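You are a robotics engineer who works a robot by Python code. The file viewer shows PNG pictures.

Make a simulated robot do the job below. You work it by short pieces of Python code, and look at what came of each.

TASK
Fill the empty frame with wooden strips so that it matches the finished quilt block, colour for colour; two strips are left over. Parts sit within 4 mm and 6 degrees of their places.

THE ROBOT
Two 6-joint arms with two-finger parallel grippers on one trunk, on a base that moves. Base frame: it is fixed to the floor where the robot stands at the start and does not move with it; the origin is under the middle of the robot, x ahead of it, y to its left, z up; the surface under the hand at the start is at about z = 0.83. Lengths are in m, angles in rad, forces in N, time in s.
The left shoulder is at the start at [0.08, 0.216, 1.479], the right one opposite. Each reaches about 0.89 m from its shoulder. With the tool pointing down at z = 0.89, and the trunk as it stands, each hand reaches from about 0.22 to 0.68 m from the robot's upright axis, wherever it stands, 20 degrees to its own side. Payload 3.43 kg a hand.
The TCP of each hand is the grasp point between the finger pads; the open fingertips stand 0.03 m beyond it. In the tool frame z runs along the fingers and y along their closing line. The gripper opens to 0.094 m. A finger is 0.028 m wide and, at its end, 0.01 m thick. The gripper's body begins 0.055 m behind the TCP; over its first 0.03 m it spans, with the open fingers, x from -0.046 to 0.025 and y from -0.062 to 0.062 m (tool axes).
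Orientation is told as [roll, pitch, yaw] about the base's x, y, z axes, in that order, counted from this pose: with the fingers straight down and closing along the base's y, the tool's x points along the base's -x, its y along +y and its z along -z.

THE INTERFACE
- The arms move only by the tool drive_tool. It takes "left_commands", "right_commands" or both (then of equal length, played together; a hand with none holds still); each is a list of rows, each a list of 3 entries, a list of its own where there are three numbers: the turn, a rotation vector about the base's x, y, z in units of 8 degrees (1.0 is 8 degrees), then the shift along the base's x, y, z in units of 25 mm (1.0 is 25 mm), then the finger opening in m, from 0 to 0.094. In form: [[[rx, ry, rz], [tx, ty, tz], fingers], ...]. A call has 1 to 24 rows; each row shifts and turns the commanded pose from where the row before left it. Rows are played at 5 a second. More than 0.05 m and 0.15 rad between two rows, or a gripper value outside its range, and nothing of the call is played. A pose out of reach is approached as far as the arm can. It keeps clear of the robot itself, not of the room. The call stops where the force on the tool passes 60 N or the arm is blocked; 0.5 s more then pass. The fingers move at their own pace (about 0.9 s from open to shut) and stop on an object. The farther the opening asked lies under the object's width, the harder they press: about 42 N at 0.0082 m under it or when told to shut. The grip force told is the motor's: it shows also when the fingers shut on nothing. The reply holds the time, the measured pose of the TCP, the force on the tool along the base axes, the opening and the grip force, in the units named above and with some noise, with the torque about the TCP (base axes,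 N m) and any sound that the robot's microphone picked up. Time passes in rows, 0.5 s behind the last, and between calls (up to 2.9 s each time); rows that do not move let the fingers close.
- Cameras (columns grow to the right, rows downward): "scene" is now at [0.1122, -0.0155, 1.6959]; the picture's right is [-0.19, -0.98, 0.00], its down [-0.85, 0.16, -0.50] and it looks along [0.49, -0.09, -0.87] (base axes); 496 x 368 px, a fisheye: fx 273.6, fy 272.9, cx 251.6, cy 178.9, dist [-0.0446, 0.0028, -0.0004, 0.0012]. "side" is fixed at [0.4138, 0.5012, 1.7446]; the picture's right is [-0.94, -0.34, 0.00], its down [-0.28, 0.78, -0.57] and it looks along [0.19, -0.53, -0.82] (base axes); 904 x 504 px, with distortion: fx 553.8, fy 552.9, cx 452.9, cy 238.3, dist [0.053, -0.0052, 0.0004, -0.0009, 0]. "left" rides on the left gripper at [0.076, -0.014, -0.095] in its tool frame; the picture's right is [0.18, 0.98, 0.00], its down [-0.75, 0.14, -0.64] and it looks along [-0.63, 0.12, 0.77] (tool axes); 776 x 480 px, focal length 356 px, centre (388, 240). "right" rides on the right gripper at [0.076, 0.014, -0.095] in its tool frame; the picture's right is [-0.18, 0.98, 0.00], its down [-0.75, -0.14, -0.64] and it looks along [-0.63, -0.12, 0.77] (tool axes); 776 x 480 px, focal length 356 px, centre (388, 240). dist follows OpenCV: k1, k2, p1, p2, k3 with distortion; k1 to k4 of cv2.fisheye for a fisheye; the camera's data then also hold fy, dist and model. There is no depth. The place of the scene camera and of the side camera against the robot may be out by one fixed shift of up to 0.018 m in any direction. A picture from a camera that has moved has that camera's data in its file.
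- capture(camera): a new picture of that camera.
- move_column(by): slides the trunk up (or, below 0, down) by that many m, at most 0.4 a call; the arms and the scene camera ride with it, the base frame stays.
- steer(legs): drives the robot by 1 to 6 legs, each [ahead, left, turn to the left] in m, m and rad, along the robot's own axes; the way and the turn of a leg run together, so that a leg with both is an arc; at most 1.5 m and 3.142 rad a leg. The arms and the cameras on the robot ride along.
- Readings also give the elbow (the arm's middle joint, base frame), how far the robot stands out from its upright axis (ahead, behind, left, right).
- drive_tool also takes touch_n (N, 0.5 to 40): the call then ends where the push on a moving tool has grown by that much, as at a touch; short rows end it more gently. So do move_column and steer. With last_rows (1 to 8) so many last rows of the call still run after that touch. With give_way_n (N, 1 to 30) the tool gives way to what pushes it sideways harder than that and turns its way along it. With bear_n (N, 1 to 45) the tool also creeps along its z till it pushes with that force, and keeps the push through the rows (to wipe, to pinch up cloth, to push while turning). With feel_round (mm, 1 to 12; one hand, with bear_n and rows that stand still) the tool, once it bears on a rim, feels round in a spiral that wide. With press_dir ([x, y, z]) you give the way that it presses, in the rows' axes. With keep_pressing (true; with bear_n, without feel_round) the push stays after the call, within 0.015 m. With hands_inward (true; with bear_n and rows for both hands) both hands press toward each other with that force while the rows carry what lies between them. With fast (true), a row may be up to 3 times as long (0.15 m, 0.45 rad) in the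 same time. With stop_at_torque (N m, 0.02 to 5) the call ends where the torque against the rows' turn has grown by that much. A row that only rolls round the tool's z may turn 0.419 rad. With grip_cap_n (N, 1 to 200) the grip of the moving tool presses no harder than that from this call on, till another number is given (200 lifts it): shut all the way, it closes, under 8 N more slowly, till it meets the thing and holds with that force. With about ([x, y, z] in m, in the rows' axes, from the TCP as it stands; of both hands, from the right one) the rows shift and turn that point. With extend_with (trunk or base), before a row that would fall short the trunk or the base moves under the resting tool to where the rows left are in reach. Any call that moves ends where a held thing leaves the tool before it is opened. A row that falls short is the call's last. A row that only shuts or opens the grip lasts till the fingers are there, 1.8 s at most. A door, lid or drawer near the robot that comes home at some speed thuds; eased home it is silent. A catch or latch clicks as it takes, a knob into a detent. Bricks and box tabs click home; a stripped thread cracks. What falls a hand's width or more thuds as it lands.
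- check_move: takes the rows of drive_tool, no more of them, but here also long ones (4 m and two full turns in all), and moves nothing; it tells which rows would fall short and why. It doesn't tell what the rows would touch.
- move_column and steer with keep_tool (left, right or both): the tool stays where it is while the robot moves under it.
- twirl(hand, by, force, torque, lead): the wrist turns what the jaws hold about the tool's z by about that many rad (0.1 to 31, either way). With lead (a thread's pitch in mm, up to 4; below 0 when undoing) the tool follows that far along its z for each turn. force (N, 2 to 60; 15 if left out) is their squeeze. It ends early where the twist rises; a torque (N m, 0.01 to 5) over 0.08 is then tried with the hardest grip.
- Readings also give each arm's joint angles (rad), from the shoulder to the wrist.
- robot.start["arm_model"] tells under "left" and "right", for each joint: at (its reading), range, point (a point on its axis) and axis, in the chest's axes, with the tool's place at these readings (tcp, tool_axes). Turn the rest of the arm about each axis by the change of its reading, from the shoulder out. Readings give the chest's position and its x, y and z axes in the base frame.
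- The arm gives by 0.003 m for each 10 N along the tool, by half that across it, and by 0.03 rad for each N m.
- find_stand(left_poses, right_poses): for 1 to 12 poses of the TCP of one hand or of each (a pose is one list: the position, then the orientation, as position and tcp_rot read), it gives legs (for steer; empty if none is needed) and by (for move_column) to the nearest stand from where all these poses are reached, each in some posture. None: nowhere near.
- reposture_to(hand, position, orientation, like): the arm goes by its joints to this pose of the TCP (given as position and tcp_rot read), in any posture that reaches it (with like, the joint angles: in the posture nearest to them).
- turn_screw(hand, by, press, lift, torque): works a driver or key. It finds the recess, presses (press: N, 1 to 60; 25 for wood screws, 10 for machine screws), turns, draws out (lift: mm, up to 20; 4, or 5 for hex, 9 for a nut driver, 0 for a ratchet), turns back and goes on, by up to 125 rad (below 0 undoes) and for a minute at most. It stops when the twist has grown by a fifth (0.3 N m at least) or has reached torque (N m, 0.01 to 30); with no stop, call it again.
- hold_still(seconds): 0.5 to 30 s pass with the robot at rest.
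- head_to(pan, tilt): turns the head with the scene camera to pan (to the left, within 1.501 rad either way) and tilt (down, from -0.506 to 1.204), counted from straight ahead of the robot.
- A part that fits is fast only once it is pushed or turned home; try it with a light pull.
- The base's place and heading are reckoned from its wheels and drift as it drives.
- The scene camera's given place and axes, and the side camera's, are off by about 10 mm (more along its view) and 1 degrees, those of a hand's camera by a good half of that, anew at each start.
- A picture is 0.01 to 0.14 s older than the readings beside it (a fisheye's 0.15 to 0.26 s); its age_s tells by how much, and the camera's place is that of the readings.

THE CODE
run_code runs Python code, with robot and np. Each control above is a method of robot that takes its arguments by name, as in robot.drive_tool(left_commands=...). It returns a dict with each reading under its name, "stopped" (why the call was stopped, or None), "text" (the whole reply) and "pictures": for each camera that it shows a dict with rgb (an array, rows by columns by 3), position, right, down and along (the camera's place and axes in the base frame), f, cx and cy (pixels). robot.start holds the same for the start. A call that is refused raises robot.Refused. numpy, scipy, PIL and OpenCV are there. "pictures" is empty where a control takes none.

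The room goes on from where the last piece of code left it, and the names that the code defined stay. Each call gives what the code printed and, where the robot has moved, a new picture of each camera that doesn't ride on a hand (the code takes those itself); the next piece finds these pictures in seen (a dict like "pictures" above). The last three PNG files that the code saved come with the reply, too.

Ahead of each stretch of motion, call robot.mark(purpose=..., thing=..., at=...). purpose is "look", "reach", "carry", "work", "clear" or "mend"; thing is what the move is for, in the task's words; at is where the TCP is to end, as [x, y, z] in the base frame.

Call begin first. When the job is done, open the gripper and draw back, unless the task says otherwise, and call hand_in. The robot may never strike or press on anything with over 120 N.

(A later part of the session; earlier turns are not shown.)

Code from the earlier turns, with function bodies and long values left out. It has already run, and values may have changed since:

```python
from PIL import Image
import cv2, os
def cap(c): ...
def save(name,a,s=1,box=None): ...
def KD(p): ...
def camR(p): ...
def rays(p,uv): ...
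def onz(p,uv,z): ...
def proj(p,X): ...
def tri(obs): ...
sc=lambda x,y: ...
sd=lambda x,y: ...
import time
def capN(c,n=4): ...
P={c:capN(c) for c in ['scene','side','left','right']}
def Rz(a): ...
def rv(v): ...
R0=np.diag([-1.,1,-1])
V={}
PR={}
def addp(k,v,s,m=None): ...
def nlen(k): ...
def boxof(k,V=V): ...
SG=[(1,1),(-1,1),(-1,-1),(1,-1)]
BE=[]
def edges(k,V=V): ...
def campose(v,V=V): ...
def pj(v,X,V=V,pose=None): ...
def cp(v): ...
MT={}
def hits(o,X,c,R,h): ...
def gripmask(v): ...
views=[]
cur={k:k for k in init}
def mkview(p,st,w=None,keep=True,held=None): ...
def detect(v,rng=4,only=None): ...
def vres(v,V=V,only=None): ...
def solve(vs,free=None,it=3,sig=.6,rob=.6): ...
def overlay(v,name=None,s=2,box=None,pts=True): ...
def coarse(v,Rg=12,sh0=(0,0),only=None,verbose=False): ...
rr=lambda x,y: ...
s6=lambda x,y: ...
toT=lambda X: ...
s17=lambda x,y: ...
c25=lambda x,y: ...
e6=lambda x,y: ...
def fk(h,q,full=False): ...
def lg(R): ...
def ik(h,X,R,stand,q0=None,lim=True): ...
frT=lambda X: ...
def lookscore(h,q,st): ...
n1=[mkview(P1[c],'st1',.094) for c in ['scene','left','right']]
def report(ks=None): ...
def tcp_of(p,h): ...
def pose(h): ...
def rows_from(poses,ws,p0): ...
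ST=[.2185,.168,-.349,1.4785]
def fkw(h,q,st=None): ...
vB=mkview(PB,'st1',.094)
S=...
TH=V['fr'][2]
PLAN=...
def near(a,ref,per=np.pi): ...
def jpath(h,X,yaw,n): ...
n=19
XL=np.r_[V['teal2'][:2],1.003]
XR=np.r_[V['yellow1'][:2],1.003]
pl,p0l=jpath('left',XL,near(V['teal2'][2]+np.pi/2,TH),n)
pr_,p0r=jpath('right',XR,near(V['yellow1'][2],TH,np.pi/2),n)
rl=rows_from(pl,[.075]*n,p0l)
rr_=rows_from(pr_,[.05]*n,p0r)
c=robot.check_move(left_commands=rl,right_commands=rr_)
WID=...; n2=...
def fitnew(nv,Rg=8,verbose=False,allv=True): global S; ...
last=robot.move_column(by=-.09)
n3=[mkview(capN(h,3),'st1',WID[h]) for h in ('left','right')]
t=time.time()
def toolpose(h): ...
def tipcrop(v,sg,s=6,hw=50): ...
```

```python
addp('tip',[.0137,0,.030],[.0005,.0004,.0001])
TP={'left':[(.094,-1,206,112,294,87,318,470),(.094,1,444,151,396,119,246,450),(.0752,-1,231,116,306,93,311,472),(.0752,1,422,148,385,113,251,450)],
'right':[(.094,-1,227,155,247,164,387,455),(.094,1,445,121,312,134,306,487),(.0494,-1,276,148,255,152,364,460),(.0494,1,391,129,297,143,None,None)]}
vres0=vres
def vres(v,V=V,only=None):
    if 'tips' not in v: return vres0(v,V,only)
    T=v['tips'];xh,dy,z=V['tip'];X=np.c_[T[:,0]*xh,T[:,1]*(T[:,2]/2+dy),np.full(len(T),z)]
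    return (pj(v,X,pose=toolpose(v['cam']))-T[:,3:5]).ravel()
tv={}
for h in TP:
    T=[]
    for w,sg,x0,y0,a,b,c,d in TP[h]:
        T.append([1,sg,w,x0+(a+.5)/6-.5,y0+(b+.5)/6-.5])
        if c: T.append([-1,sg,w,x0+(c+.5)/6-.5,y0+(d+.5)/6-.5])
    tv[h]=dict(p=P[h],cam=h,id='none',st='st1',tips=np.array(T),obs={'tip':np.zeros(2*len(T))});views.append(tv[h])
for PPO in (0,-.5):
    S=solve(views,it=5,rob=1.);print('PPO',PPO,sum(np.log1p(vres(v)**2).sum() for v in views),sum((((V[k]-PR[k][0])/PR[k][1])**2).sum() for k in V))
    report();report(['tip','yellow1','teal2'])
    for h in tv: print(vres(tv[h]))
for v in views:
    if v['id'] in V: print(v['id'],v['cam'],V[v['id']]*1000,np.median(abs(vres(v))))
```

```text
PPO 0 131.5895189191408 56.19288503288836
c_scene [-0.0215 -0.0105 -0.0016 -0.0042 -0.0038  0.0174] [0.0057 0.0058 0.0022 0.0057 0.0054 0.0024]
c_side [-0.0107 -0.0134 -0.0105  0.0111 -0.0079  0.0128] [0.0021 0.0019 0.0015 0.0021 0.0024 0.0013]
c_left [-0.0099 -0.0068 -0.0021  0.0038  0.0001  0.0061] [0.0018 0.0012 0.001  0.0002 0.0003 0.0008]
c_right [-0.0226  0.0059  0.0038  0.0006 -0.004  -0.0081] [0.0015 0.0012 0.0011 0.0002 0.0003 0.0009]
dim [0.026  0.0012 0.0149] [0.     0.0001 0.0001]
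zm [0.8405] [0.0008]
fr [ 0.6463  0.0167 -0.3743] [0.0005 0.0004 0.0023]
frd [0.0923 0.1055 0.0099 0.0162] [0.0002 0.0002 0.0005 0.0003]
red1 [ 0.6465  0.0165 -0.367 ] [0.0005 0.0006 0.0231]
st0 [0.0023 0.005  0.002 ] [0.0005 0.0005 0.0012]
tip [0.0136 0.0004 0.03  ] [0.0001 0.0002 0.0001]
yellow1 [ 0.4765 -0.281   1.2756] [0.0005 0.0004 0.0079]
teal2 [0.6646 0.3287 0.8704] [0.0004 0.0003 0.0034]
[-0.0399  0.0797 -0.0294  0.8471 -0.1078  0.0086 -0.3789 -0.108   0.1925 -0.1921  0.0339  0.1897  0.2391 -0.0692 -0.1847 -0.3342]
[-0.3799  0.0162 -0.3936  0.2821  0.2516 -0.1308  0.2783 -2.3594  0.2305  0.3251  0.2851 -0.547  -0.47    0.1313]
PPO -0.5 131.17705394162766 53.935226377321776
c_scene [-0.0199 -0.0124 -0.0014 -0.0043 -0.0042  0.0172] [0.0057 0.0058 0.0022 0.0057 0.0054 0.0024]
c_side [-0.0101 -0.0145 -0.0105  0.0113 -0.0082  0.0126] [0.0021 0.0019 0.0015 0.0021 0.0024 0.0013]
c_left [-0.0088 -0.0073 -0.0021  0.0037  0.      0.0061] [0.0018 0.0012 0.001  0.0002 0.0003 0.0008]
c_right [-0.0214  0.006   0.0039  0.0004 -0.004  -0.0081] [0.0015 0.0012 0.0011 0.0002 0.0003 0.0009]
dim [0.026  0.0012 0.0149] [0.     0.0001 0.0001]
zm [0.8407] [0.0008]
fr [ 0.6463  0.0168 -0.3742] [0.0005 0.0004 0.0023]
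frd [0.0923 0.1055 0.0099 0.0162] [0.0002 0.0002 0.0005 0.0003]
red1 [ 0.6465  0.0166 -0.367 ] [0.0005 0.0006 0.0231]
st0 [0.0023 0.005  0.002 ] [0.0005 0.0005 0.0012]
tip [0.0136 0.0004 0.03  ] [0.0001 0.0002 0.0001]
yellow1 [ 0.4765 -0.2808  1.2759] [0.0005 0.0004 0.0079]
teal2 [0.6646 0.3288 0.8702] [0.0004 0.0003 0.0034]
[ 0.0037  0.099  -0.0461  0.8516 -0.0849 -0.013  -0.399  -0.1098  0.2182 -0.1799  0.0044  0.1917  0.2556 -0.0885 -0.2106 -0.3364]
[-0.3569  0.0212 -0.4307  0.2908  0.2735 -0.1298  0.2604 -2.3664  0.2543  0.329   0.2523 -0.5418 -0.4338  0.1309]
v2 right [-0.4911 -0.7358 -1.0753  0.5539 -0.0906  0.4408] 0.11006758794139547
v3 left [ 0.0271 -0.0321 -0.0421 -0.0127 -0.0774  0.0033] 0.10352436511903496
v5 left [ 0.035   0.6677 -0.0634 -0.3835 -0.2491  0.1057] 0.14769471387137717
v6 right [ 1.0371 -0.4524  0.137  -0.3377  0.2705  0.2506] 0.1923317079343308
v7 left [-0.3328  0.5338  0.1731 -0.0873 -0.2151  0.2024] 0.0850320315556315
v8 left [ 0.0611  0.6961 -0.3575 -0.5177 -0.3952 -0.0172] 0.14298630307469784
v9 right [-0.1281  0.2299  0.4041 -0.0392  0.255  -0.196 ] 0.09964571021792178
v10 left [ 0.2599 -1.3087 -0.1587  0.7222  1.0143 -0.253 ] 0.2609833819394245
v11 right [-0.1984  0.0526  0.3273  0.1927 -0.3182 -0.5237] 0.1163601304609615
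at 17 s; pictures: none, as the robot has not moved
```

```python
def yaw_of(R): M=R@R0.T;return np.arctan2(M[1,0],M[0,0])
def tcp_est(v):
    n=V[v['id']];return v['tcp']+n[3:],rv(n[:3])@v['Rt']
EST={v['cam']:tcp_est(v) for v in n3};HELD={'left':None,'right':None}
def ease(n,k=.7): s=np.arange(1,n+1)/n;return s-np.sin(2*np.pi*s)/(2*np.pi)*k
def line(h,X,yaw,n=None,w=None,p0=None,R1=None):
    x0,Ra=p0 or EST[h];R1=Rz(yaw)@R0 if R1 is None else R1;d=lg(R1@Ra.T);X=np.array(X,float)
    n=n or int(max(2,np.ceil(np.linalg.norm(X-x0)/.008)))
    return [(x0+np.r_[(X-x0)[:2]*min(1,s*2.5),(X-x0)[2]*s],rv(d*min(1,s*2.5))@Ra,WID[h] if w is None else w) for s in ease(n)]
def arc(h,X,yaw,zt,w=None,rise=.012,vmax=.038,n=None,wdelay=.012):
    # one flowing path: straight up first, over at height zt, and down to X
    x0,Ra=EST[h];X=np.array(X,float);y0=yaw_of(Ra);y0=near(y0,TH,2*np.pi);tilt=lg(Ra@(Rz(y0)@R0).T)
    D=np.linalg.norm((X-x0)[:2]);e=np.r_[(X-x0)[:2]/D,0];r=min(.04,D/2);up=np.array([0,0,1.]);t=np.linspace(0,1,40)[:,None]
    a=x0+up*min(rise,zt-x0[2]);b=np.r_[x0[:2],zt];c=np.r_[X[:2],zt]
    bz=lambda p,q,s:(1-t)**2*p+2*t*(1-t)*q+t**2*s
    C=np.vstack([x0+(a-x0)*t,bz(a,b,b+e*r),b+e*r+(c-b-2*e*r)*t,bz(c-e*r,c,X)])
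    f=((C-x0)@e)/D;dl=np.linalg.norm(np.diff(C,axis=0)*[1,1,2.2],axis=1)/vmax;dr=abs(np.diff(f)*(yaw-y0))/.14
    L=np.r_[0,np.cumsum(np.maximum(dl,dr)+1e-9)];n=n or int(np.ceil(L[-1]+2))
    sp=np.minimum(1,np.minimum(np.arange(n)+.8,n-np.arange(n)-.3)/2.4);s=np.cumsum(sp)/sp.sum()*L[-1];out=[]
    for q in s:
        x=np.array([np.interp(q,L,C[:,i]) for i in range(3)]);g=np.interp(q,L,f)
        out.append((x,rv(tilt*(1-g))@Rz(y0+(yaw-y0)*g)@R0,WID[h] if (w is None or (g<.02 and x[2]-x0[2]<wdelay)) else w))
    return out
def stay(h,n,w=None,p=None):
    p=p or EST[h];return [(p[0],p[1],WID[h] if w is None else w)]*n
def brief(r):
    print('t',r['clock'],'stopped',r['stopped'],'chest',r['chest position'])
    for h in MT: print(' ',h,r[h+'_position'],r[h+'_tcp_rot'],'F',r[h+'_contact_force'],'w',r[h+'_grip_width'],'g',r[h+'_grasp_force'],r[h+'_joint angles'])
    for l in r['text'].split('\n'):
        if not l.startswith(('clock','left_','right_','trunk tr','robot x','stands','chest','head','left joints','right joints','stops so')): print('  >>',l)
def go(paths,check=True,**kw):
    global last
    n=max(len(p) for p in paths.values());args={};assert n<=24,n
    for h in paths:
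        paths[h]=paths[h]+[paths[h][-1]]*(n-len(paths[h]))
        args[h+'_commands']=rows_from([q[:2] for q in paths[h]],[q[2] for q in paths[h]],EST[h])
    pp={h:np.array([q[0] for q in paths[h]]) if h in paths else EST[h][0][None] for h in MT}
    dmin=np.linalg.norm((pp['left']-pp['right'])[:,:2],axis=1).min();assert dmin>.2,('hands close',dmin)
    if check:
        c=robot.check_move(**args)['text'];assert c=='every row is in reach',c
    last=robot.drive_tool(**args,**kw);brief(last)
    for h in paths: EST[h]=paths[h][-1][:2];WID[h]=paths[h][-1][2]
    if last['stopped']:
        for h in paths: EST[h]=pose(h)
        if 'touch_n' not in kw: raise RuntimeError(last['stopped'])
def boxof(k,V=V):
    pt,g,H=V['dim'];x,y,a=V[k][:3];hh=np.array([nlen(k)*pt-g,pt-g,H])/2
    if len(V[k])==6: return np.array([x,y,V[k][3]]),Rz(a)@rv([V[k][4],V[k][5],0]),hh
    z0=V['zm'][0]+(V['frd'][2] if (k=='red1' or '@f' in k) else 0)
    return np.array([x,y,z0+H/2]),Rz(a),hh
def gripmask(v):
    m=np.zeros(v['p']['rgb'].shape[:2],np.uint8)
    if v['cam'] not in MT: return m
    ps=toolpose(v['cam']);w=v['w']/2;bx=[((-.025,.020),(-.064,.064),(-.085,-.052))]
    for s in (1,-1): bx+=[((-.014,.014),(s*w,s*(w+.011)),(-.05,.03)),((-.015,.015),(s*(w-.002),s*(w+.01)),(-.04,.004)),((-.014,.014),(s*w,s*(w+.017)),(-.055,.003)),((-.016,.02),(s*w,s*(w+.02)),(-.055,-.042))]
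    for b in bx:
        X=np.array([[x,y,z] for x in b[0] for y in b[1] for z in b[2]]);cv2.fillConvexPoly(m,cv2.convexHull(pj(v,X,pose=ps).round().astype(np.int32)),1)
    m[370:]=1
    return cv2.dilate(m,np.ones((9,9),np.uint8))
HO=np.array([0,0,2.])
def took(h,k):
    # the strip's pose in the hand's level frame, as the grasp suggests
    c,R,hh=boxof(cur[k]);x,Rt=EST[h];Q=Rt@R0.T;l=Q.T@(c-x);a=near(0,V[cur[k]][2]-yaw_of(Rt),np.pi/2)
    addp(k+'@h',[l[0],0,a,2+l[2],0,0],[.001,.0005,.01,.0005,.01,.01]);HELD[h]=k;cur.pop(k)
def heldview(p,h):
    t,M=MT[h];k=HELD[h]+'@h'
    v=dict(p=p,cam=h,st='st1',id='none',R=R0@M,o=R0@t+HO,w=last[h+'_grip_width'],objs=[k],obs={},skip={'fr'})
    for r_ in (6,3,2): detect(v,r_);s=solve([v],free=[k],rob=r_/3)
    print(' held',k,'xyz mm',(V[k][[0,1,3]]-HO)*1000,'yaw,roll,pitch deg',np.degrees(V[k][[2,4,5]]),'res',round(np.median(abs(vres(v))),2));return v
HV={};LV={}
def look(hs,Rg=7,name='c.png'):
    global S
    nv=[]
    for h in hs:
        p=capN(h,3);v=mkview(p,'st1',last[h+'_grip_width']);nv.append(v);LV[h]=v;m=np.zeros(p['rgb'].shape[:2],np.uint8)
        if HELD[h]:
            HV[h]=heldview(p,h);A,B=edges(HELD[h]+'@h');cv2.fillConvexPoly(m,cv2.convexHull(pj(HV[h],A).round().astype(np.int32)),1)
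        o='left' if h=='right' else 'right';x,R=EST[o];oc,Rc=campose(v);w=WID[o]/2+.018
        for b in [((-.016,.016),(-w,w),(-.055,.032)),((-.047,.047),(-.064,.064),(-.25,-.052))]:
            X=np.array([[a,b_,c] for a in b[0] for b_ in b[1] for c in b[2]])@R.T+x;X=X[((X-oc)@Rc)[:,2]>.02]
            if len(X)>3: cv2.fillConvexPoly(m,cv2.convexHull(pj(v,X).round().astype(np.int32)),1)
        v['xmask']=cv2.dilate(m,np.ones((7,7),np.uint8))
    for r_ in (Rg,4,2.5,2):
        for v in nv: detect(v,r_)
        S=solve(views if r_==2 else nv,free=None if r_==2 else [v['id'] for v in nv]+NEW,rob=r_/3,it=2)
    for v in nv:
        h=v['cam'];e=tcp_est(v);print(' ',h,'seen-expected mm',(e[0]-EST[h][0])*1000,'deg',np.degrees(lg(e[1]@EST[h][1].T)),'vs reading',V[v['id']]*1000,'res',round(np.median(abs(vres(v))),2),len(vres(v)));EST[h]=e
    ims=[]
    for v in nv:
        a=overlay(v,s=1.6,box=(0,0,776,350))
        if HELD[v['cam']]:
            b=overlay(HV[v['cam']],s=1.6,box=(0,0,776,350));mm=cv2.resize(v['xmask'],None,fx=1.6,fy=1.6)[:a.shape[0],:a.shape[1]]>0;a[mm]=b[mm]
        ims.append(a)
    save(name,np.vstack(ims))
NEW=[]
def grasp_pose(k,ref,tip,end=False,off=(0,0)):
    x,y,a=V[cur[k]];yaw=near(a+(np.pi/2 if end else 0),ref,np.pi/2 if nlen(k)==1 else np.pi)
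    return np.r_[x,y,V['zm'][0]+tip+.03]+Rz(yaw)@[*off,0],yaw
X,yaw=grasp_pose('yellow1',TH,.005)
robot.mark(purpose='reach',thing='yellow square strip',at=X.tolist())
p=line('right',X,yaw);go({'right':p+stay('right',1,.020,p[-1])})
took('right','yellow1');look(['right'])
```

```text
t 19.1 stopped None chest [0.2189, 0.1685, 1.3882]
  left [0.6642, 0.3289, 0.9116] [0.001, -0.003, -0.702] F [-0.1, 0.0, 0.4] w 0.0752 g 0.0 [0.297, -0.127, 0.0, 2.108, 0.0, -1.979, -0.649]
  right [0.4776, -0.28, 0.8764] [0.003, -0.001, -0.296] F [0.1, -0.8, 0.9] w 0.0245 g 20.8 [0.358, -0.038, 0.0, 1.901, 0.002, -1.862, -0.41]
 held yellow1@h xyz mm [ -0.346   -0.002  -27.9366] yaw,roll,pitch deg [90.258   0.6102  0.1439] res 0.26
  right seen-expected mm [ 0.521  -0.1802  0.1908] deg [ 0.1171 -0.0096 -0.0178] vs reading [ 0.0958  0.149   0.4478  0.0717  0.372  -0.0891] res 0.09 99
at 19 s; pictures: scene, side, c.png
```

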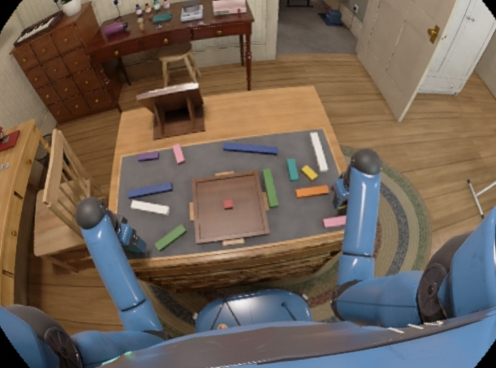

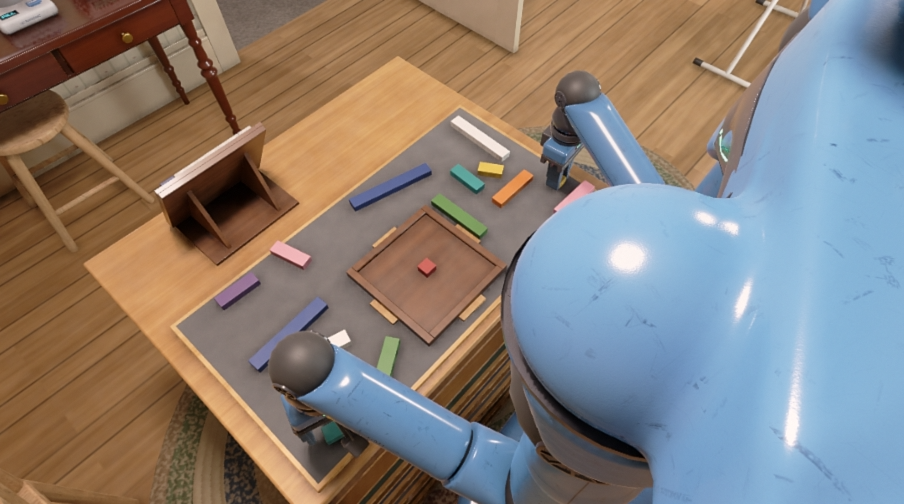

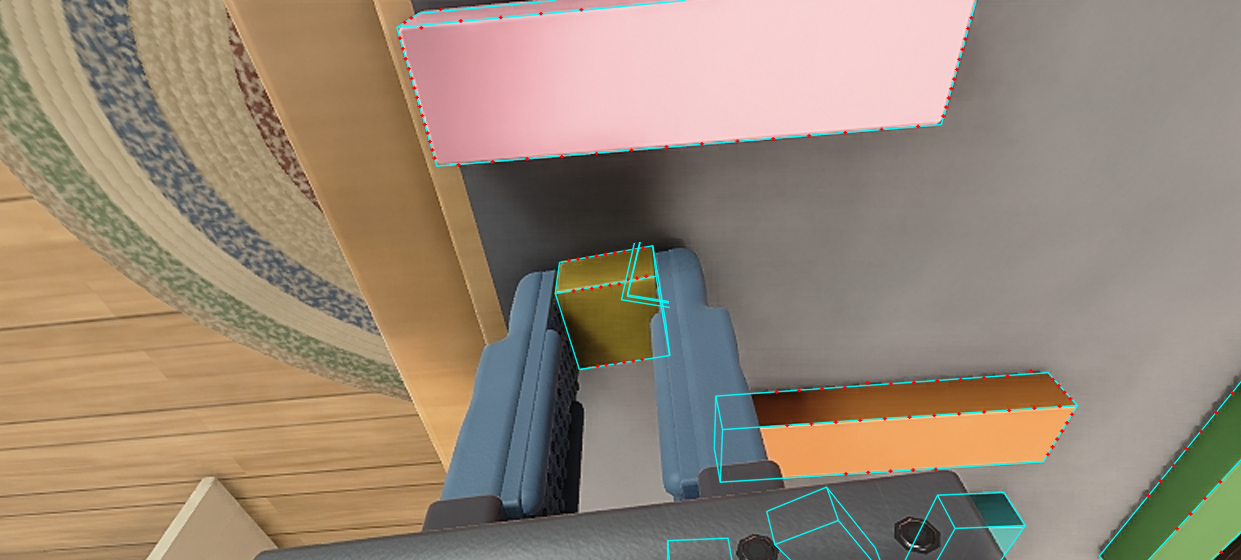

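```python
import inspect
_ov=overlay
def overlay(v,name=None,s=2,box=None,pts=True):
    a=cv2.resize(v['p']['rgb'],None,fx=s,fy=s,interpolation=cv2.INTER_CUBIC);o,Rc=campose(v)
    for k in v['objs']+['fr']:
        if k in v.get('skip',()): continue
        A,B=edges(k)
        for e in range(len(A)):
            if min(((np.array([A[e],B[e]])-o)@Rc)[:,2])<.02: continue
            if k!='fr':
                c,R,h=boxof(k);dv=o-(A[e]+B[e])/2
                if max(R@BE[e][2]@dv,R@BE[e][3]@dv)<=0 or ('@f' in k and BE[e][4]!='t'): continue
            u=(pj(v,np.linspace(A[e],B[e],6))+.5)*s-.5
            if abs(u).max()<1e4: cv2.polylines(a,[(u*16).astype(np.int32)],False,(0,255,255),1,cv2.LINE_AA,4)
        if pts and k in v['obs']:
            for q in v['obs'][k]: cv2.circle(a,tuple((((q[2:4]+.5)*s-.5)*16).astype(int).tolist()),20,(255,0,0),-1,cv2.LINE_AA,4)
    if box: a=a[int(box[1]*s):int(box[3]*s),int(box[0]*s):int(box[2]*s)]
    if name: Image.fromarray(a).save(name)
    return a
OFF={}
def place_pose(h,ref,lift):
    # TCP pose that puts the held strip in its cell with its underside `lift` over the frame's floor
    k=HELD[h];u,v_,a=PLAN[k];g=V[k+'@h'];th=V['fr'][2];o=OFF.get(k,(0,0))
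    yaw=near(th+np.radians(a)-g[2],ref,np.pi/2 if nlen(k)==1 else np.pi)
    c=np.r_[V['fr'][:2],V['zm'][0]+V['frd'][2]+V['dim'][2]/2+lift]+Rz(th)@[u*.026+o[0],v_*.026+o[1],0]
    return c-Rz(yaw)@[g[0],g[1],g[3]-2],yaw
OFF['yellow1']=(.0005,0)
X,yaw=place_pose('right',TH,.019)
robot.mark(purpose='carry',thing='yellow square strip',at=place_pose('right',TH,0)[0].tolist())
p=arc('right',X,yaw,.912);print(np.array([toT(q[0]) for q in p]));go({'right':p})
look(['right']);report()
```

```text
[[-0.0512 -0.3372  0.8816]
 [-0.051  -0.3364  0.8944]
 [-0.0474 -0.3204  0.9092]
 [-0.0393 -0.2849  0.912 ]
 [-0.031  -0.2482  0.912 ]
 [-0.0227 -0.2116  0.912 ]
 [-0.0143 -0.1749  0.912 ]
 [-0.006  -0.1382  0.912 ]
 [ 0.0023 -0.1016  0.912 ]
 [ 0.0107 -0.0649  0.912 ]
 [ 0.019  -0.0283  0.9119]
 [ 0.0246 -0.0034  0.909 ]
 [ 0.0257  0.0015  0.9047]]
t 22.1 stopped None chest [0.2191, 0.1684, 1.3882]
  left [0.6643, 0.3286, 0.9124] [0.001, -0.003, -0.702] F [-0.3, 0.1, -0.6] w 0.0752 g 0.1 [0.297, -0.127, 0.0, 2.108, 0.0, -1.979, -0.649]
  right [0.671, 0.0072, 0.9053] [-0.005, -0.001, -0.38] F [0.3, -0.1, -0.4] w 0.0245 g 21.4 [-0.503, 0.302, 0.0, 1.562, -0.005, -1.866, 0.534]
 held yellow1@h xyz mm [ -0.1531   0.0002 -28.022 ] yaw,roll,pitch deg [89.9644  1.0266 -0.034 ] res 0.15
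  right seen-expected mm [-0.5514  0.6619  0.2044] deg [-0.3311  0.2279 -0.1037] vs reading [-0.0373  0.58   -0.1182 -0.0768 -0.012   0.6237] res 0.14 317
c_scene [-0.0197 -0.0123 -0.002  -0.0044 -0.0041  0.0179] [0.0058 0.0059 0.0024 0.0058 0.0056 0.0025]
c_side [-0.0099 -0.0151 -0.0101  0.0119 -0.0077  0.0128] [0.002  0.0017 0.0014 0.0019 0.0023 0.0013]
c_left [-0.008  -0.007  -0.0023  0.0037  0.0001  0.0063] [0.0017 0.0011 0.0009 0.0002 0.0003 0.0008]
c_right [-0.0211  0.0054  0.0036  0.0005 -0.004  -0.0081] [0.0009 0.0009 0.0009 0.0002 0.0002 0.0009]
dim [0.026  0.0011 0.0148] [0.     0.     0.0001]
zm [0.8403] [0.0008]
fr [ 0.6466  0.0166 -0.374 ] [0.0004 0.0003 0.0016]
frd [0.0925 0.1052 0.0101 0.0164] [0.0001 0.0001 0.0003 0.0002]
red1 [ 0.6466  0.0163 -0.3798] [0.0004 0.0003 0.007 ]
st0 [0.0024 0.0047 0.0023] [0.0005 0.0005 0.0012]
at 22 s; pictures: scene, side, c.png
```

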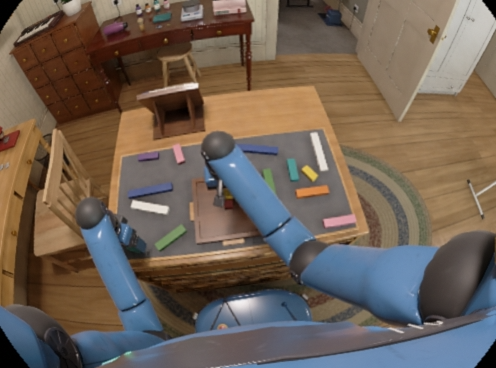

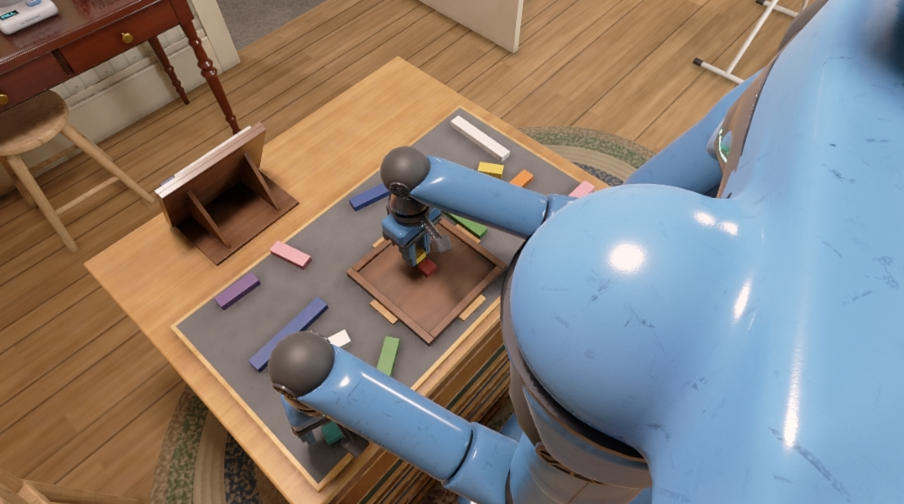

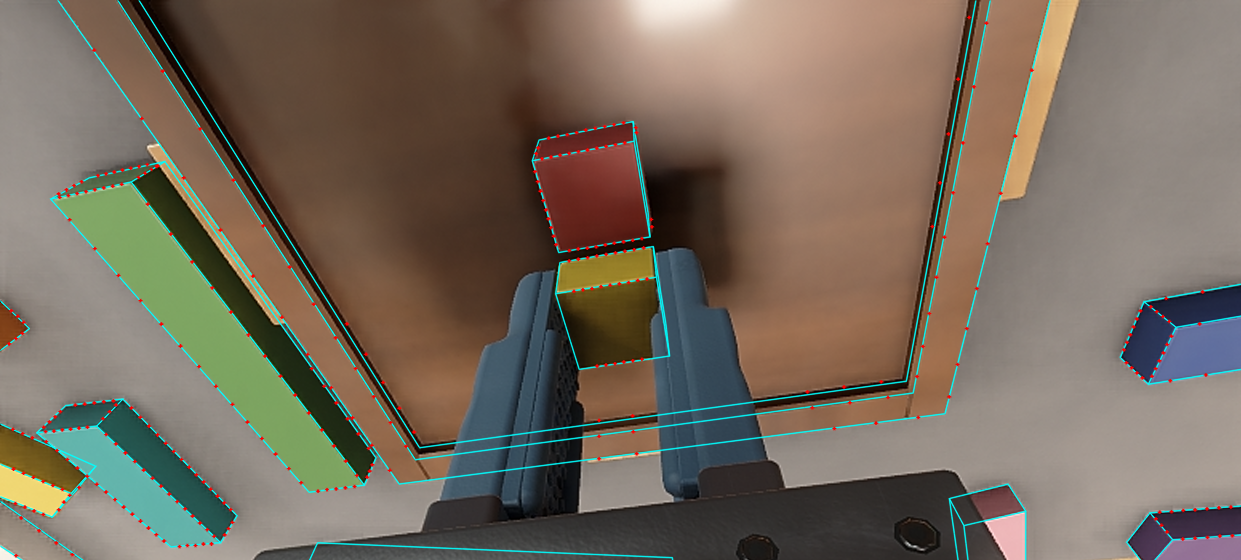

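```python
def held_in_frame(h):
    k=HELD[h];c,R,hh=boxof(k+'@h');x,Rt=EST[h];Q=Rt@R0.T;c=x+Q@(c-HO);R=Q@R;th=V['fr'][2]
    l=Rz(th).T@(c-np.r_[V['fr'][:2],V['zm'][0]+V['frd'][2]+hh[2]]);a=np.arctan2(R[1,0],R[0,0]);u,v_,an=PLAN[k]
    print(' ',k,'off its cell mm',(l-[u*.026,v_*.026,0])*1000,'deg',round(np.degrees(near(a-th-np.radians(an),0,np.pi/2)),2),'tilt',round(np.degrees(np.arccos(R[2,2])),2));return c,a
X,yaw=place_pose('right',TH,.0002)
go({'right':line('right',X,yaw,n=4)});look(['right']);held_in_frame('right')
```

```text
t 23.1 stopped None chest [0.2191, 0.1686, 1.3882]
  left [0.6643, 0.3287, 0.9124] [0.001, -0.003, -0.702] F [-0.1, 0.1, -0.2] w 0.0752 g 0.0 [0.297, -0.127, 0.0, 2.108, 0.0, -1.979, -0.649]
  right [0.6713, 0.0068, 0.886] [0.003, -0.001, -0.371] F [-0.3, 1.2, 1.1] w 0.0245 g 21.6 [-0.497, 0.29, 0.0, 1.518, 0.002, -1.806, 0.52]
 held yellow1@h xyz mm [ -0.2903   0.0001 -27.6122] yaw,roll,pitch deg [89.9553  0.041  -0.0226] res 0.07
  right seen-expected mm [ 0.1396 -0.3137 -0.4281] deg [ 0.1404 -0.0319  0.153 ] vs reading [-0.4396  0.5145  0.1218 -0.9092 -0.9659  1.2951] res 0.11 238
  yellow1 off its cell mm [ 0.4487 -0.4464  0.4294] deg 0.17 tilt 0.18
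at 23 s; pictures: scene, side, c.png
```

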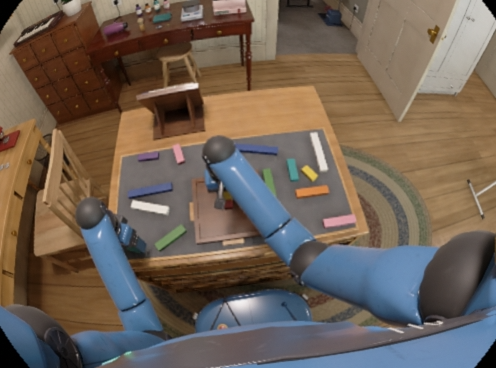

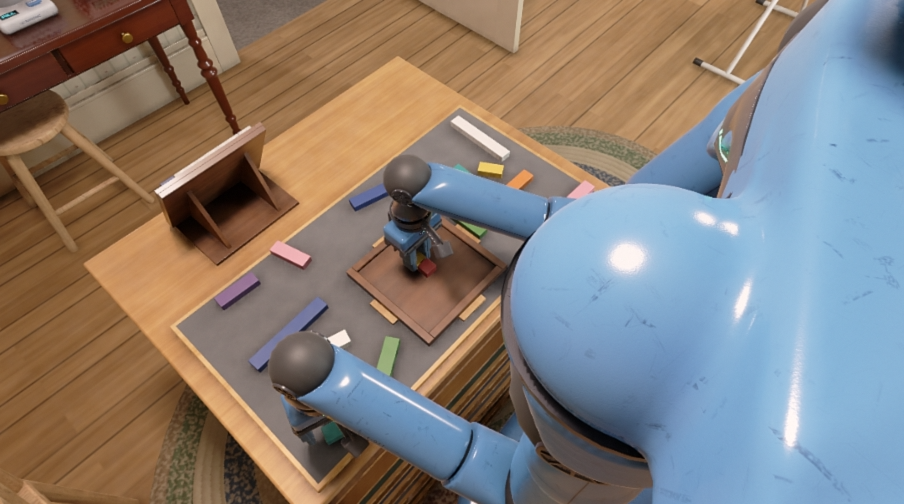

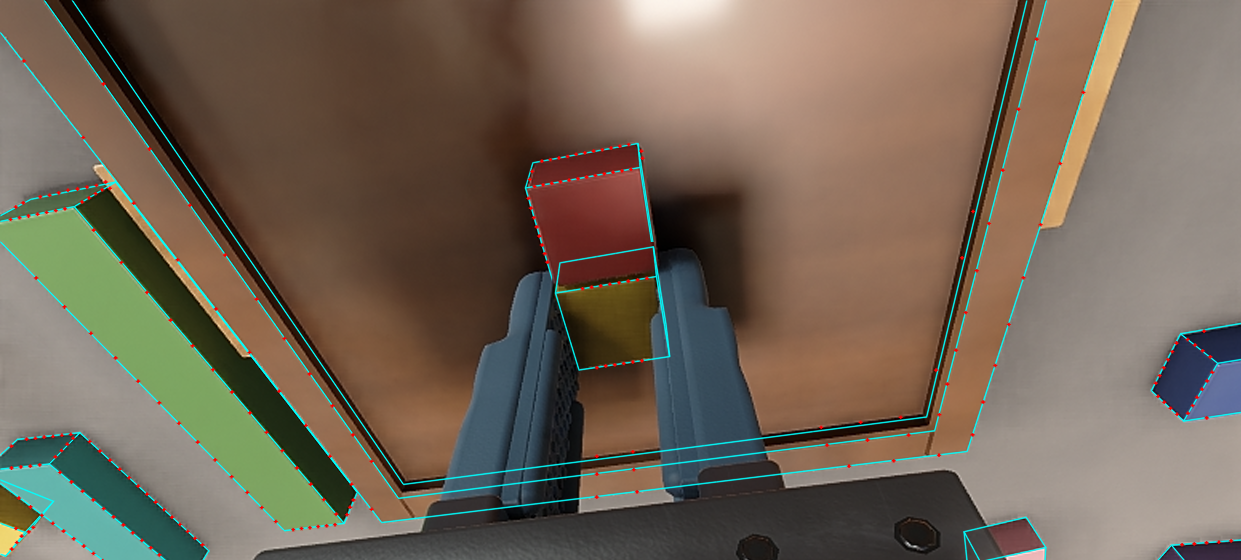

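```python
def put(h):
    k=HELD[h];c,a=held_in_frame(h);addp(k+'@f',[c[0],c[1],a],[.001,.001,.02]);cur[k]=k+'@f';HELD[h]=None;NEW[:]=[k+'@f']
def rect(c,a,hx,hy): return np.array([[sx*hx,sy*hy,0] for sx,sy in SG])@Rz(a).T[:,:2]+np.array(c)[:2]
def pdist(A,B):
    f=lambda A,B:min(-cv2.pointPolygonTest((B*1000).astype(np.float32),(float(q[0]*1000),float(q[1]*1000)),True) for i in range(4) for q in np.linspace(A[i],A[(i+1)%4],8))
    return min(f(A,B),f(B,A))
def clearance(X,yaw,w,skip=None):
    out={}
    for s in (1,-1):
        F=rect(X+Rz(yaw)@[0,s*(w/2+.005),0],yaw,.014,.005)
        for k,q in cur.items():
            if k!=skip: c,R,hh=boxof(q);out[k]=min(out.get(k,1e3),pdist(F,rect(c,V[q][2],*hh[:2])))
        out['frame']=min(out.get('frame',1e3),pdist(F,rect(V['fr'],V['fr'][2],V['frd'][1],V['frd'][1])))
    print('  finger clearance mm',{k:round(d,1) for k,d in out.items() if d<12})
def state():
    th=V['fr'][2]
    for k,q in cur.items():
        if '@f' in q or k=='red1':
            u,v_,an=PLAN.get(k,(0,0,0));print('  ',k,np.round((Rz(th)[:2,:2].T@(V[q][:2]-V['fr'][:2])-[u*.026,v_*.026])*1000,2),round(np.degrees(near(V[q][2]-th-np.radians(an),0,np.pi/2)),2))
def hover(X,z=.903): return np.r_[X[:2],z]
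X,yaw=grasp_pose('yellow2',TH-1.2,.005,True,(-.003,0));clearance(X,yaw,.061,'yellow2')
put('right')
robot.mark(purpose='clear',thing='yellow square strip',at=EST['right'][0].tolist())
go({'right':stay('right',1,.036)},check=False)
robot.mark(purpose='reach',thing='yellow two-unit strip',at=X.tolist())
go({'right':arc('right',hover(X),yaw,.916,w=.061)});look(['right']);state()
```

```text
finger clearance mm {'teal3': 3.3, 'orange4': 10.3}
  yellow1 off its cell mm [ 0.4487 -0.4464  0.4294] deg 0.17 tilt 0.18
t 23.9 stopped None chest [0.2191, 0.1685, 1.3882]
  left [0.6643, 0.3286, 0.9124] [0.001, -0.003, -0.702] F [0.1, 0.7, 0.4] w 0.0752 g 0.1 [0.297, -0.127, 0.0, 2.108, 0.0, -1.979, -0.649]
  right [0.6714, 0.0067, 0.8856] [0.002, -0.001, -0.372] F [-0.4, -0.1, -0.9] w 0.0356 g 0.1 [-0.497, 0.291, 0.0, 1.517, 0.002, -1.805, 0.52]
t 26.6 stopped None chest [0.2192, 0.1685, 1.3882]
  left [0.6643, 0.3287, 0.9124] [0.001, -0.003, -0.702] F [0.1, -0.1, 0.2] w 0.0752 g 0.1 [0.297, -0.127, 0.0, 2.108, 0.0, -1.979, -0.649]
  right [0.6159, -0.2565, 0.9036] [0.001, -0.001, -1.418] F [-0.1, 0.2, -0.2] w 0.0605 g 0.0 [0.11, 0.25, 0.0, 1.63, 0.0, -1.88, 0.96]
  right seen-expected mm [-0.0301 -0.4081  0.0258] deg [ 0.0698 -0.0761 -0.1132] vs reading [-0.2629  0.4295  0.9357 -0.1886  0.3844  0.6435] res 0.22 277
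   red1 [ 0.11 -0.33] -0.35
   yellow1 [ 0.41 -0.41] 0.17
at 27 s; pictures: scene, side, c.png
```

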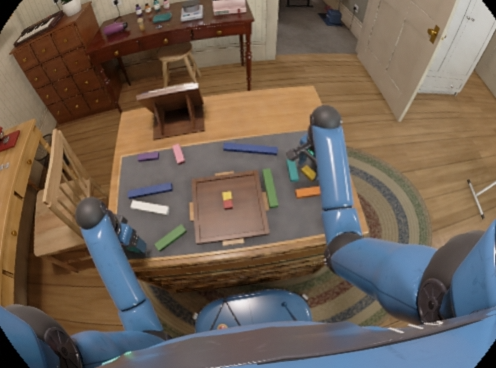

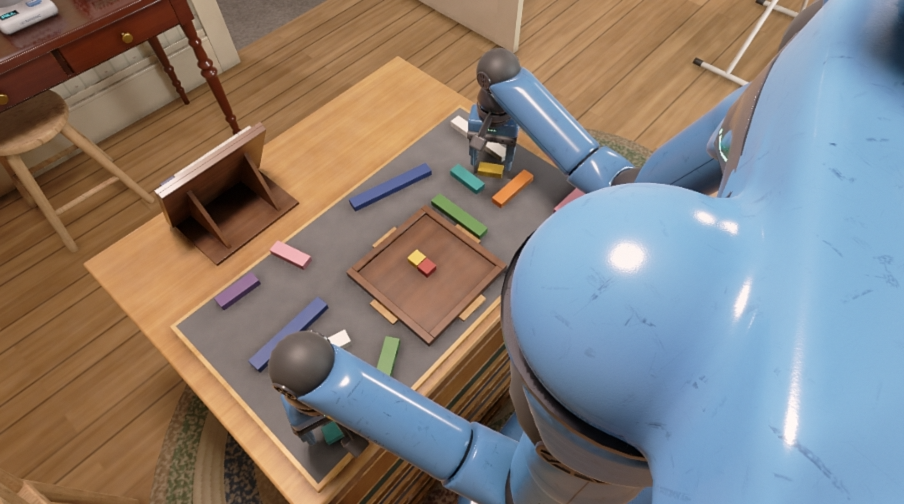

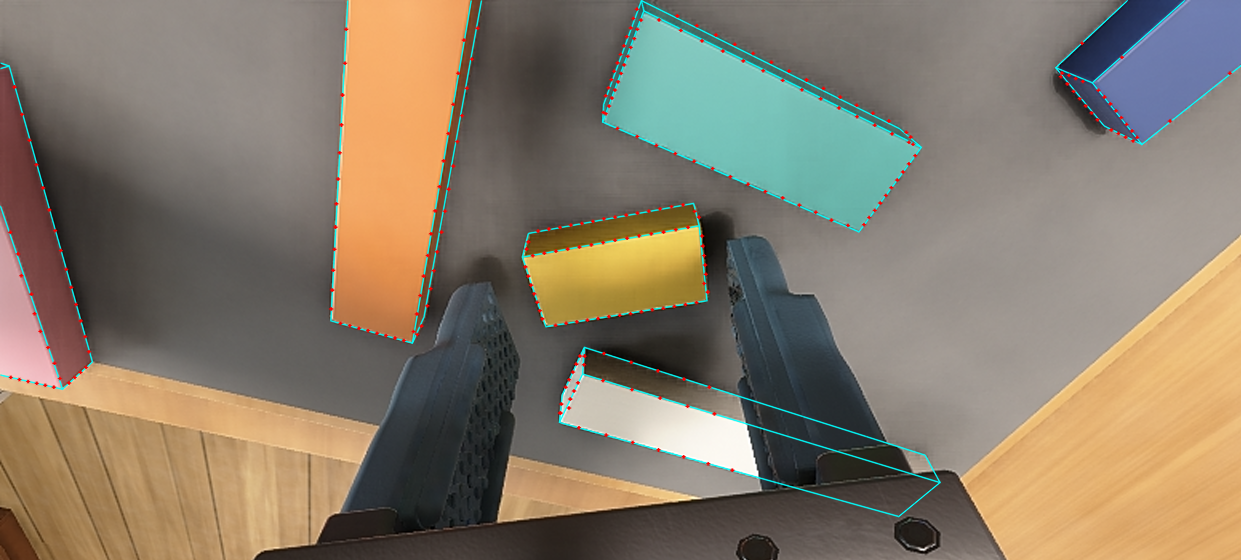

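```python
def grasp_path(h,k,tip,end=False,off=(0,0),ref=None):
    X,yaw=grasp_pose(k,yaw_of(EST[h][1]),tip,end,off);clearance(X,yaw,WID[h],k)
    p=line(h,X,yaw,n=4);return p+stay(h,1,(nlen(k)*.026-.001 if end else .025)-.005,p[-1])
pr_=grasp_path('right','yellow2',.005,True,(-.003,0));pl=grasp_path('left','teal2',.005,True,(-.003,0))
robot.mark(purpose='reach',thing='yellow two-unit strip',at=pr_[-1][0].tolist())
go({'right':pr_,'left':pl});took('right','yellow2');took('left','teal2')
assert abs(last['right_grip_width']-.0505)<.002 and abs(last['left_grip_width']-.0505)<.002
look(['left','right'],name='b.png')
X,yaw=place_pose('right',TH-1.5,.019)
robot.mark(purpose='carry',thing='yellow two-unit strip',at=place_pose('right',yaw,0)[0].tolist())
go({'right':arc('right',X,yaw,.914)});look(['right']);held_in_frame('right');state()
```

```text
finger clearance mm {'teal3': 3.2, 'orange4': 10.3}
  finger clearance mm {}
t 28.9 stopped None chest [0.219, 0.1684, 1.3882]
  left [0.6628, 0.331, 0.875] [0.002, 0.0, -0.692] F [-0.4, -0.2, 0.3] w 0.0505 g 20.9 [0.305, -0.154, 0.0, 2.016, -0.002, -1.861, -0.649]
  right [0.6143, -0.2556, 0.8744] [0.0, -0.003, -1.416] F [0.0, 0.7, 0.3] w 0.0506 g 20.7 [0.106, 0.241, 0.0, 1.553, -0.002, -1.794, 0.962]
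 held teal2@h xyz mm [  3.5214   0.0005 -27.7107] yaw,roll,pitch deg [90.0909  0.1204 -0.0741] res 0.15
 held yellow2@h xyz mm [  3.4931  -0.0003 -27.1645] yaw,roll,pitch deg [89.9839 -0.5946 -0.029 ] res 0.07
  left seen-expected mm [-0.6321  0.7099  0.7864] deg [ 0.0523 -0.0486  0.399 ] vs reading [ 0.1884 -0.0926 -0.1247  0.1032  0.4383 -0.4554] res 0.07 35
  right seen-expected mm [ 0.7923  0.0269 -0.8375] deg [-0.0352  0.0677 -0.0511] vs reading [ 0.4044 -0.94    1.0832 -0.2404  1.0792  1.1606] res 0.33 203
t 31.8 stopped None chest [0.219, 0.1684, 1.3882]
  left [0.6628, 0.3311, 0.875] [0.002, 0.0, -0.692] F [-0.5, 0.4, 0.3] w 0.0505 g 20.7 [0.305, -0.154, 0.0, 2.016, -0.002, -1.861, -0.651]
  right [0.6692, 0.0409, 0.9038] [0.0, -0.004, -1.939] F [-0.7, -0.3, 0.5] w 0.0506 g 20.7 [-0.572, 0.312, 0.0, 1.546, -0.003, -1.862, 2.162]
 held yellow2@h xyz mm [  3.7653  -0.0003 -27.3506] yaw,roll,pitch deg [89.8747  0.7339  0.0423] res 0.25
  right seen-expected mm [-0.1166  0.7757  0.075 ] deg [-0.1609  0.0631  0.3697] vs reading [ 0.1047  0.1326  0.0765  0.2866 -0.2686  0.9453] res 0.12 103
  yellow2 off its cell mm [-0.3145  0.2554 19.0072] deg 0.24 tilt 0.56
   red1 [ 0.05 -0.3 ] -0.37
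   yellow1 [ 0.3  -0.74] 0.05
at 32 s; pictures: scene, side, b.png, c.png
```

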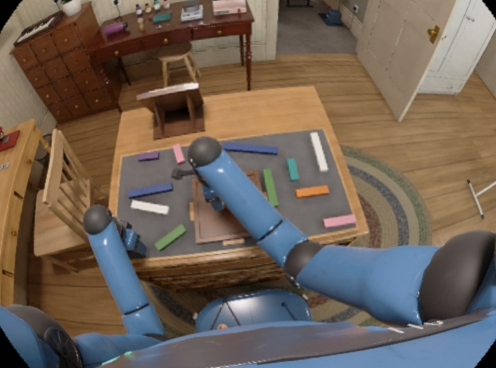

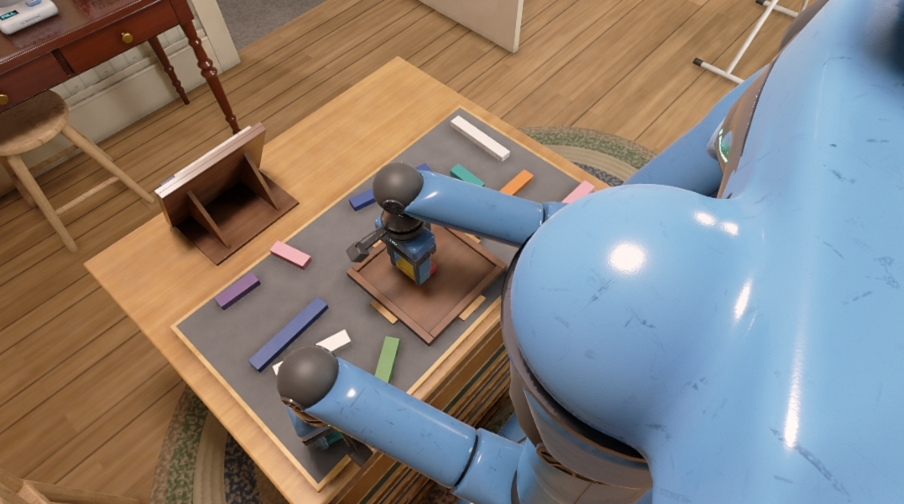

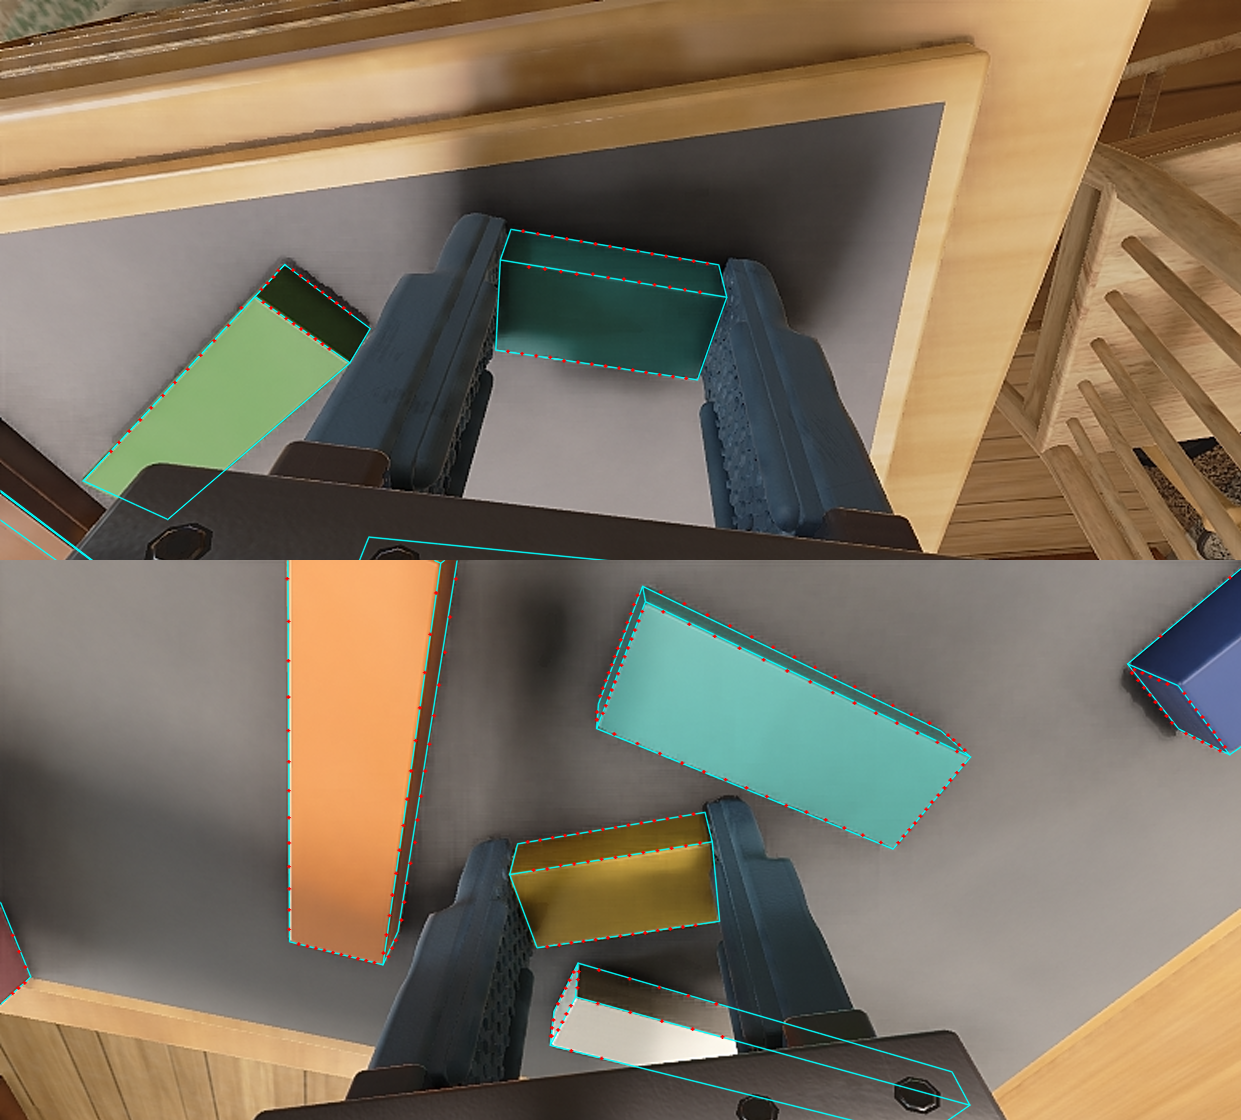

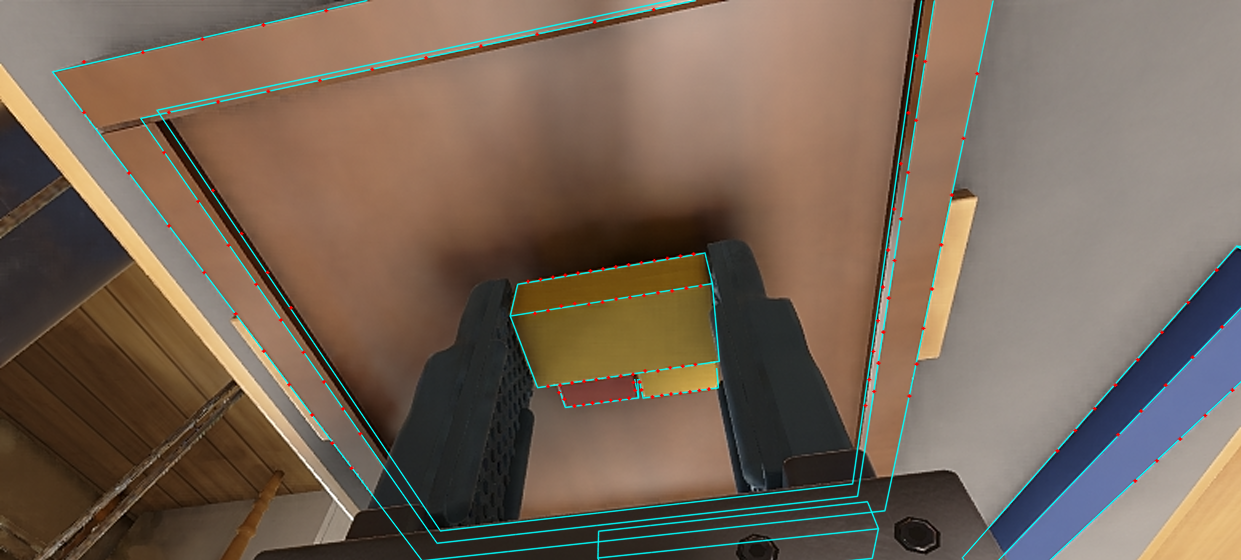

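```python
v=LV['right'];im=v['p']['rgb']
save('a.png',im,7,(20,20,190,150))
save('b.png',im,6,(520,0,660,160))
fv=[q for q in views if q['cam']=='right' and 'tips' not in q and 'red1' in q['obs']];print([q['id'] for q in fv])
q=fv[1];save('c.png',np.vstack([cv2.resize(q['p']['rgb'][230:310,200:340],None,fx=8,fy=8,interpolation=cv2.INTER_CUBIC),cv2.resize(q['p']['rgb'][195:275,490:630],None,fx=8,fy=8,interpolation=cv2.INTER_CUBIC)]))
TH=V['fr'][2];F0=np.r_[V['fr'][:2],0];print(toT(campose(v)[0]),toT(campose(q)[0]));report()
```

```text
['v2', 'v13', 'v14', 'v18']
[0.0284 0.1145 1.0034] [-0.0575  0.0179  1.0038]
c_scene [-0.02   -0.0117 -0.0023 -0.005  -0.0044  0.0175] [0.0058 0.0059 0.0024 0.0058 0.0056 0.0024]
c_side [-0.0088 -0.0148 -0.0099  0.0117 -0.0064  0.0126] [0.0019 0.0017 0.0013 0.0019 0.0022 0.0011]
c_left [-0.0076 -0.0064 -0.0021  0.0036  0.0002  0.006 ] [0.0016 0.0011 0.0009 0.0002 0.0003 0.0005]
c_right [-0.0214  0.0051  0.0032  0.0004 -0.0038 -0.009 ] [0.0006 0.0007 0.0007 0.0001 0.0002 0.0005]
dim [0.026  0.0011 0.0149] [0.     0.     0.0001]
zm [0.8402] [0.0005]
fr [ 0.6467  0.0167 -0.3742] [0.0002 0.0002 0.0012]
frd [0.0926 0.1052 0.0099 0.0165] [0.0001 0.0001 0.0002 0.0001]
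red1 [ 0.6466  0.0164 -0.3806] [0.0002 0.0002 0.005 ]
st0 [0.0025 0.0047 0.0023] [0.0005 0.0005 0.0011]
at 32 s; pictures: a.png, b.png, c.png
```

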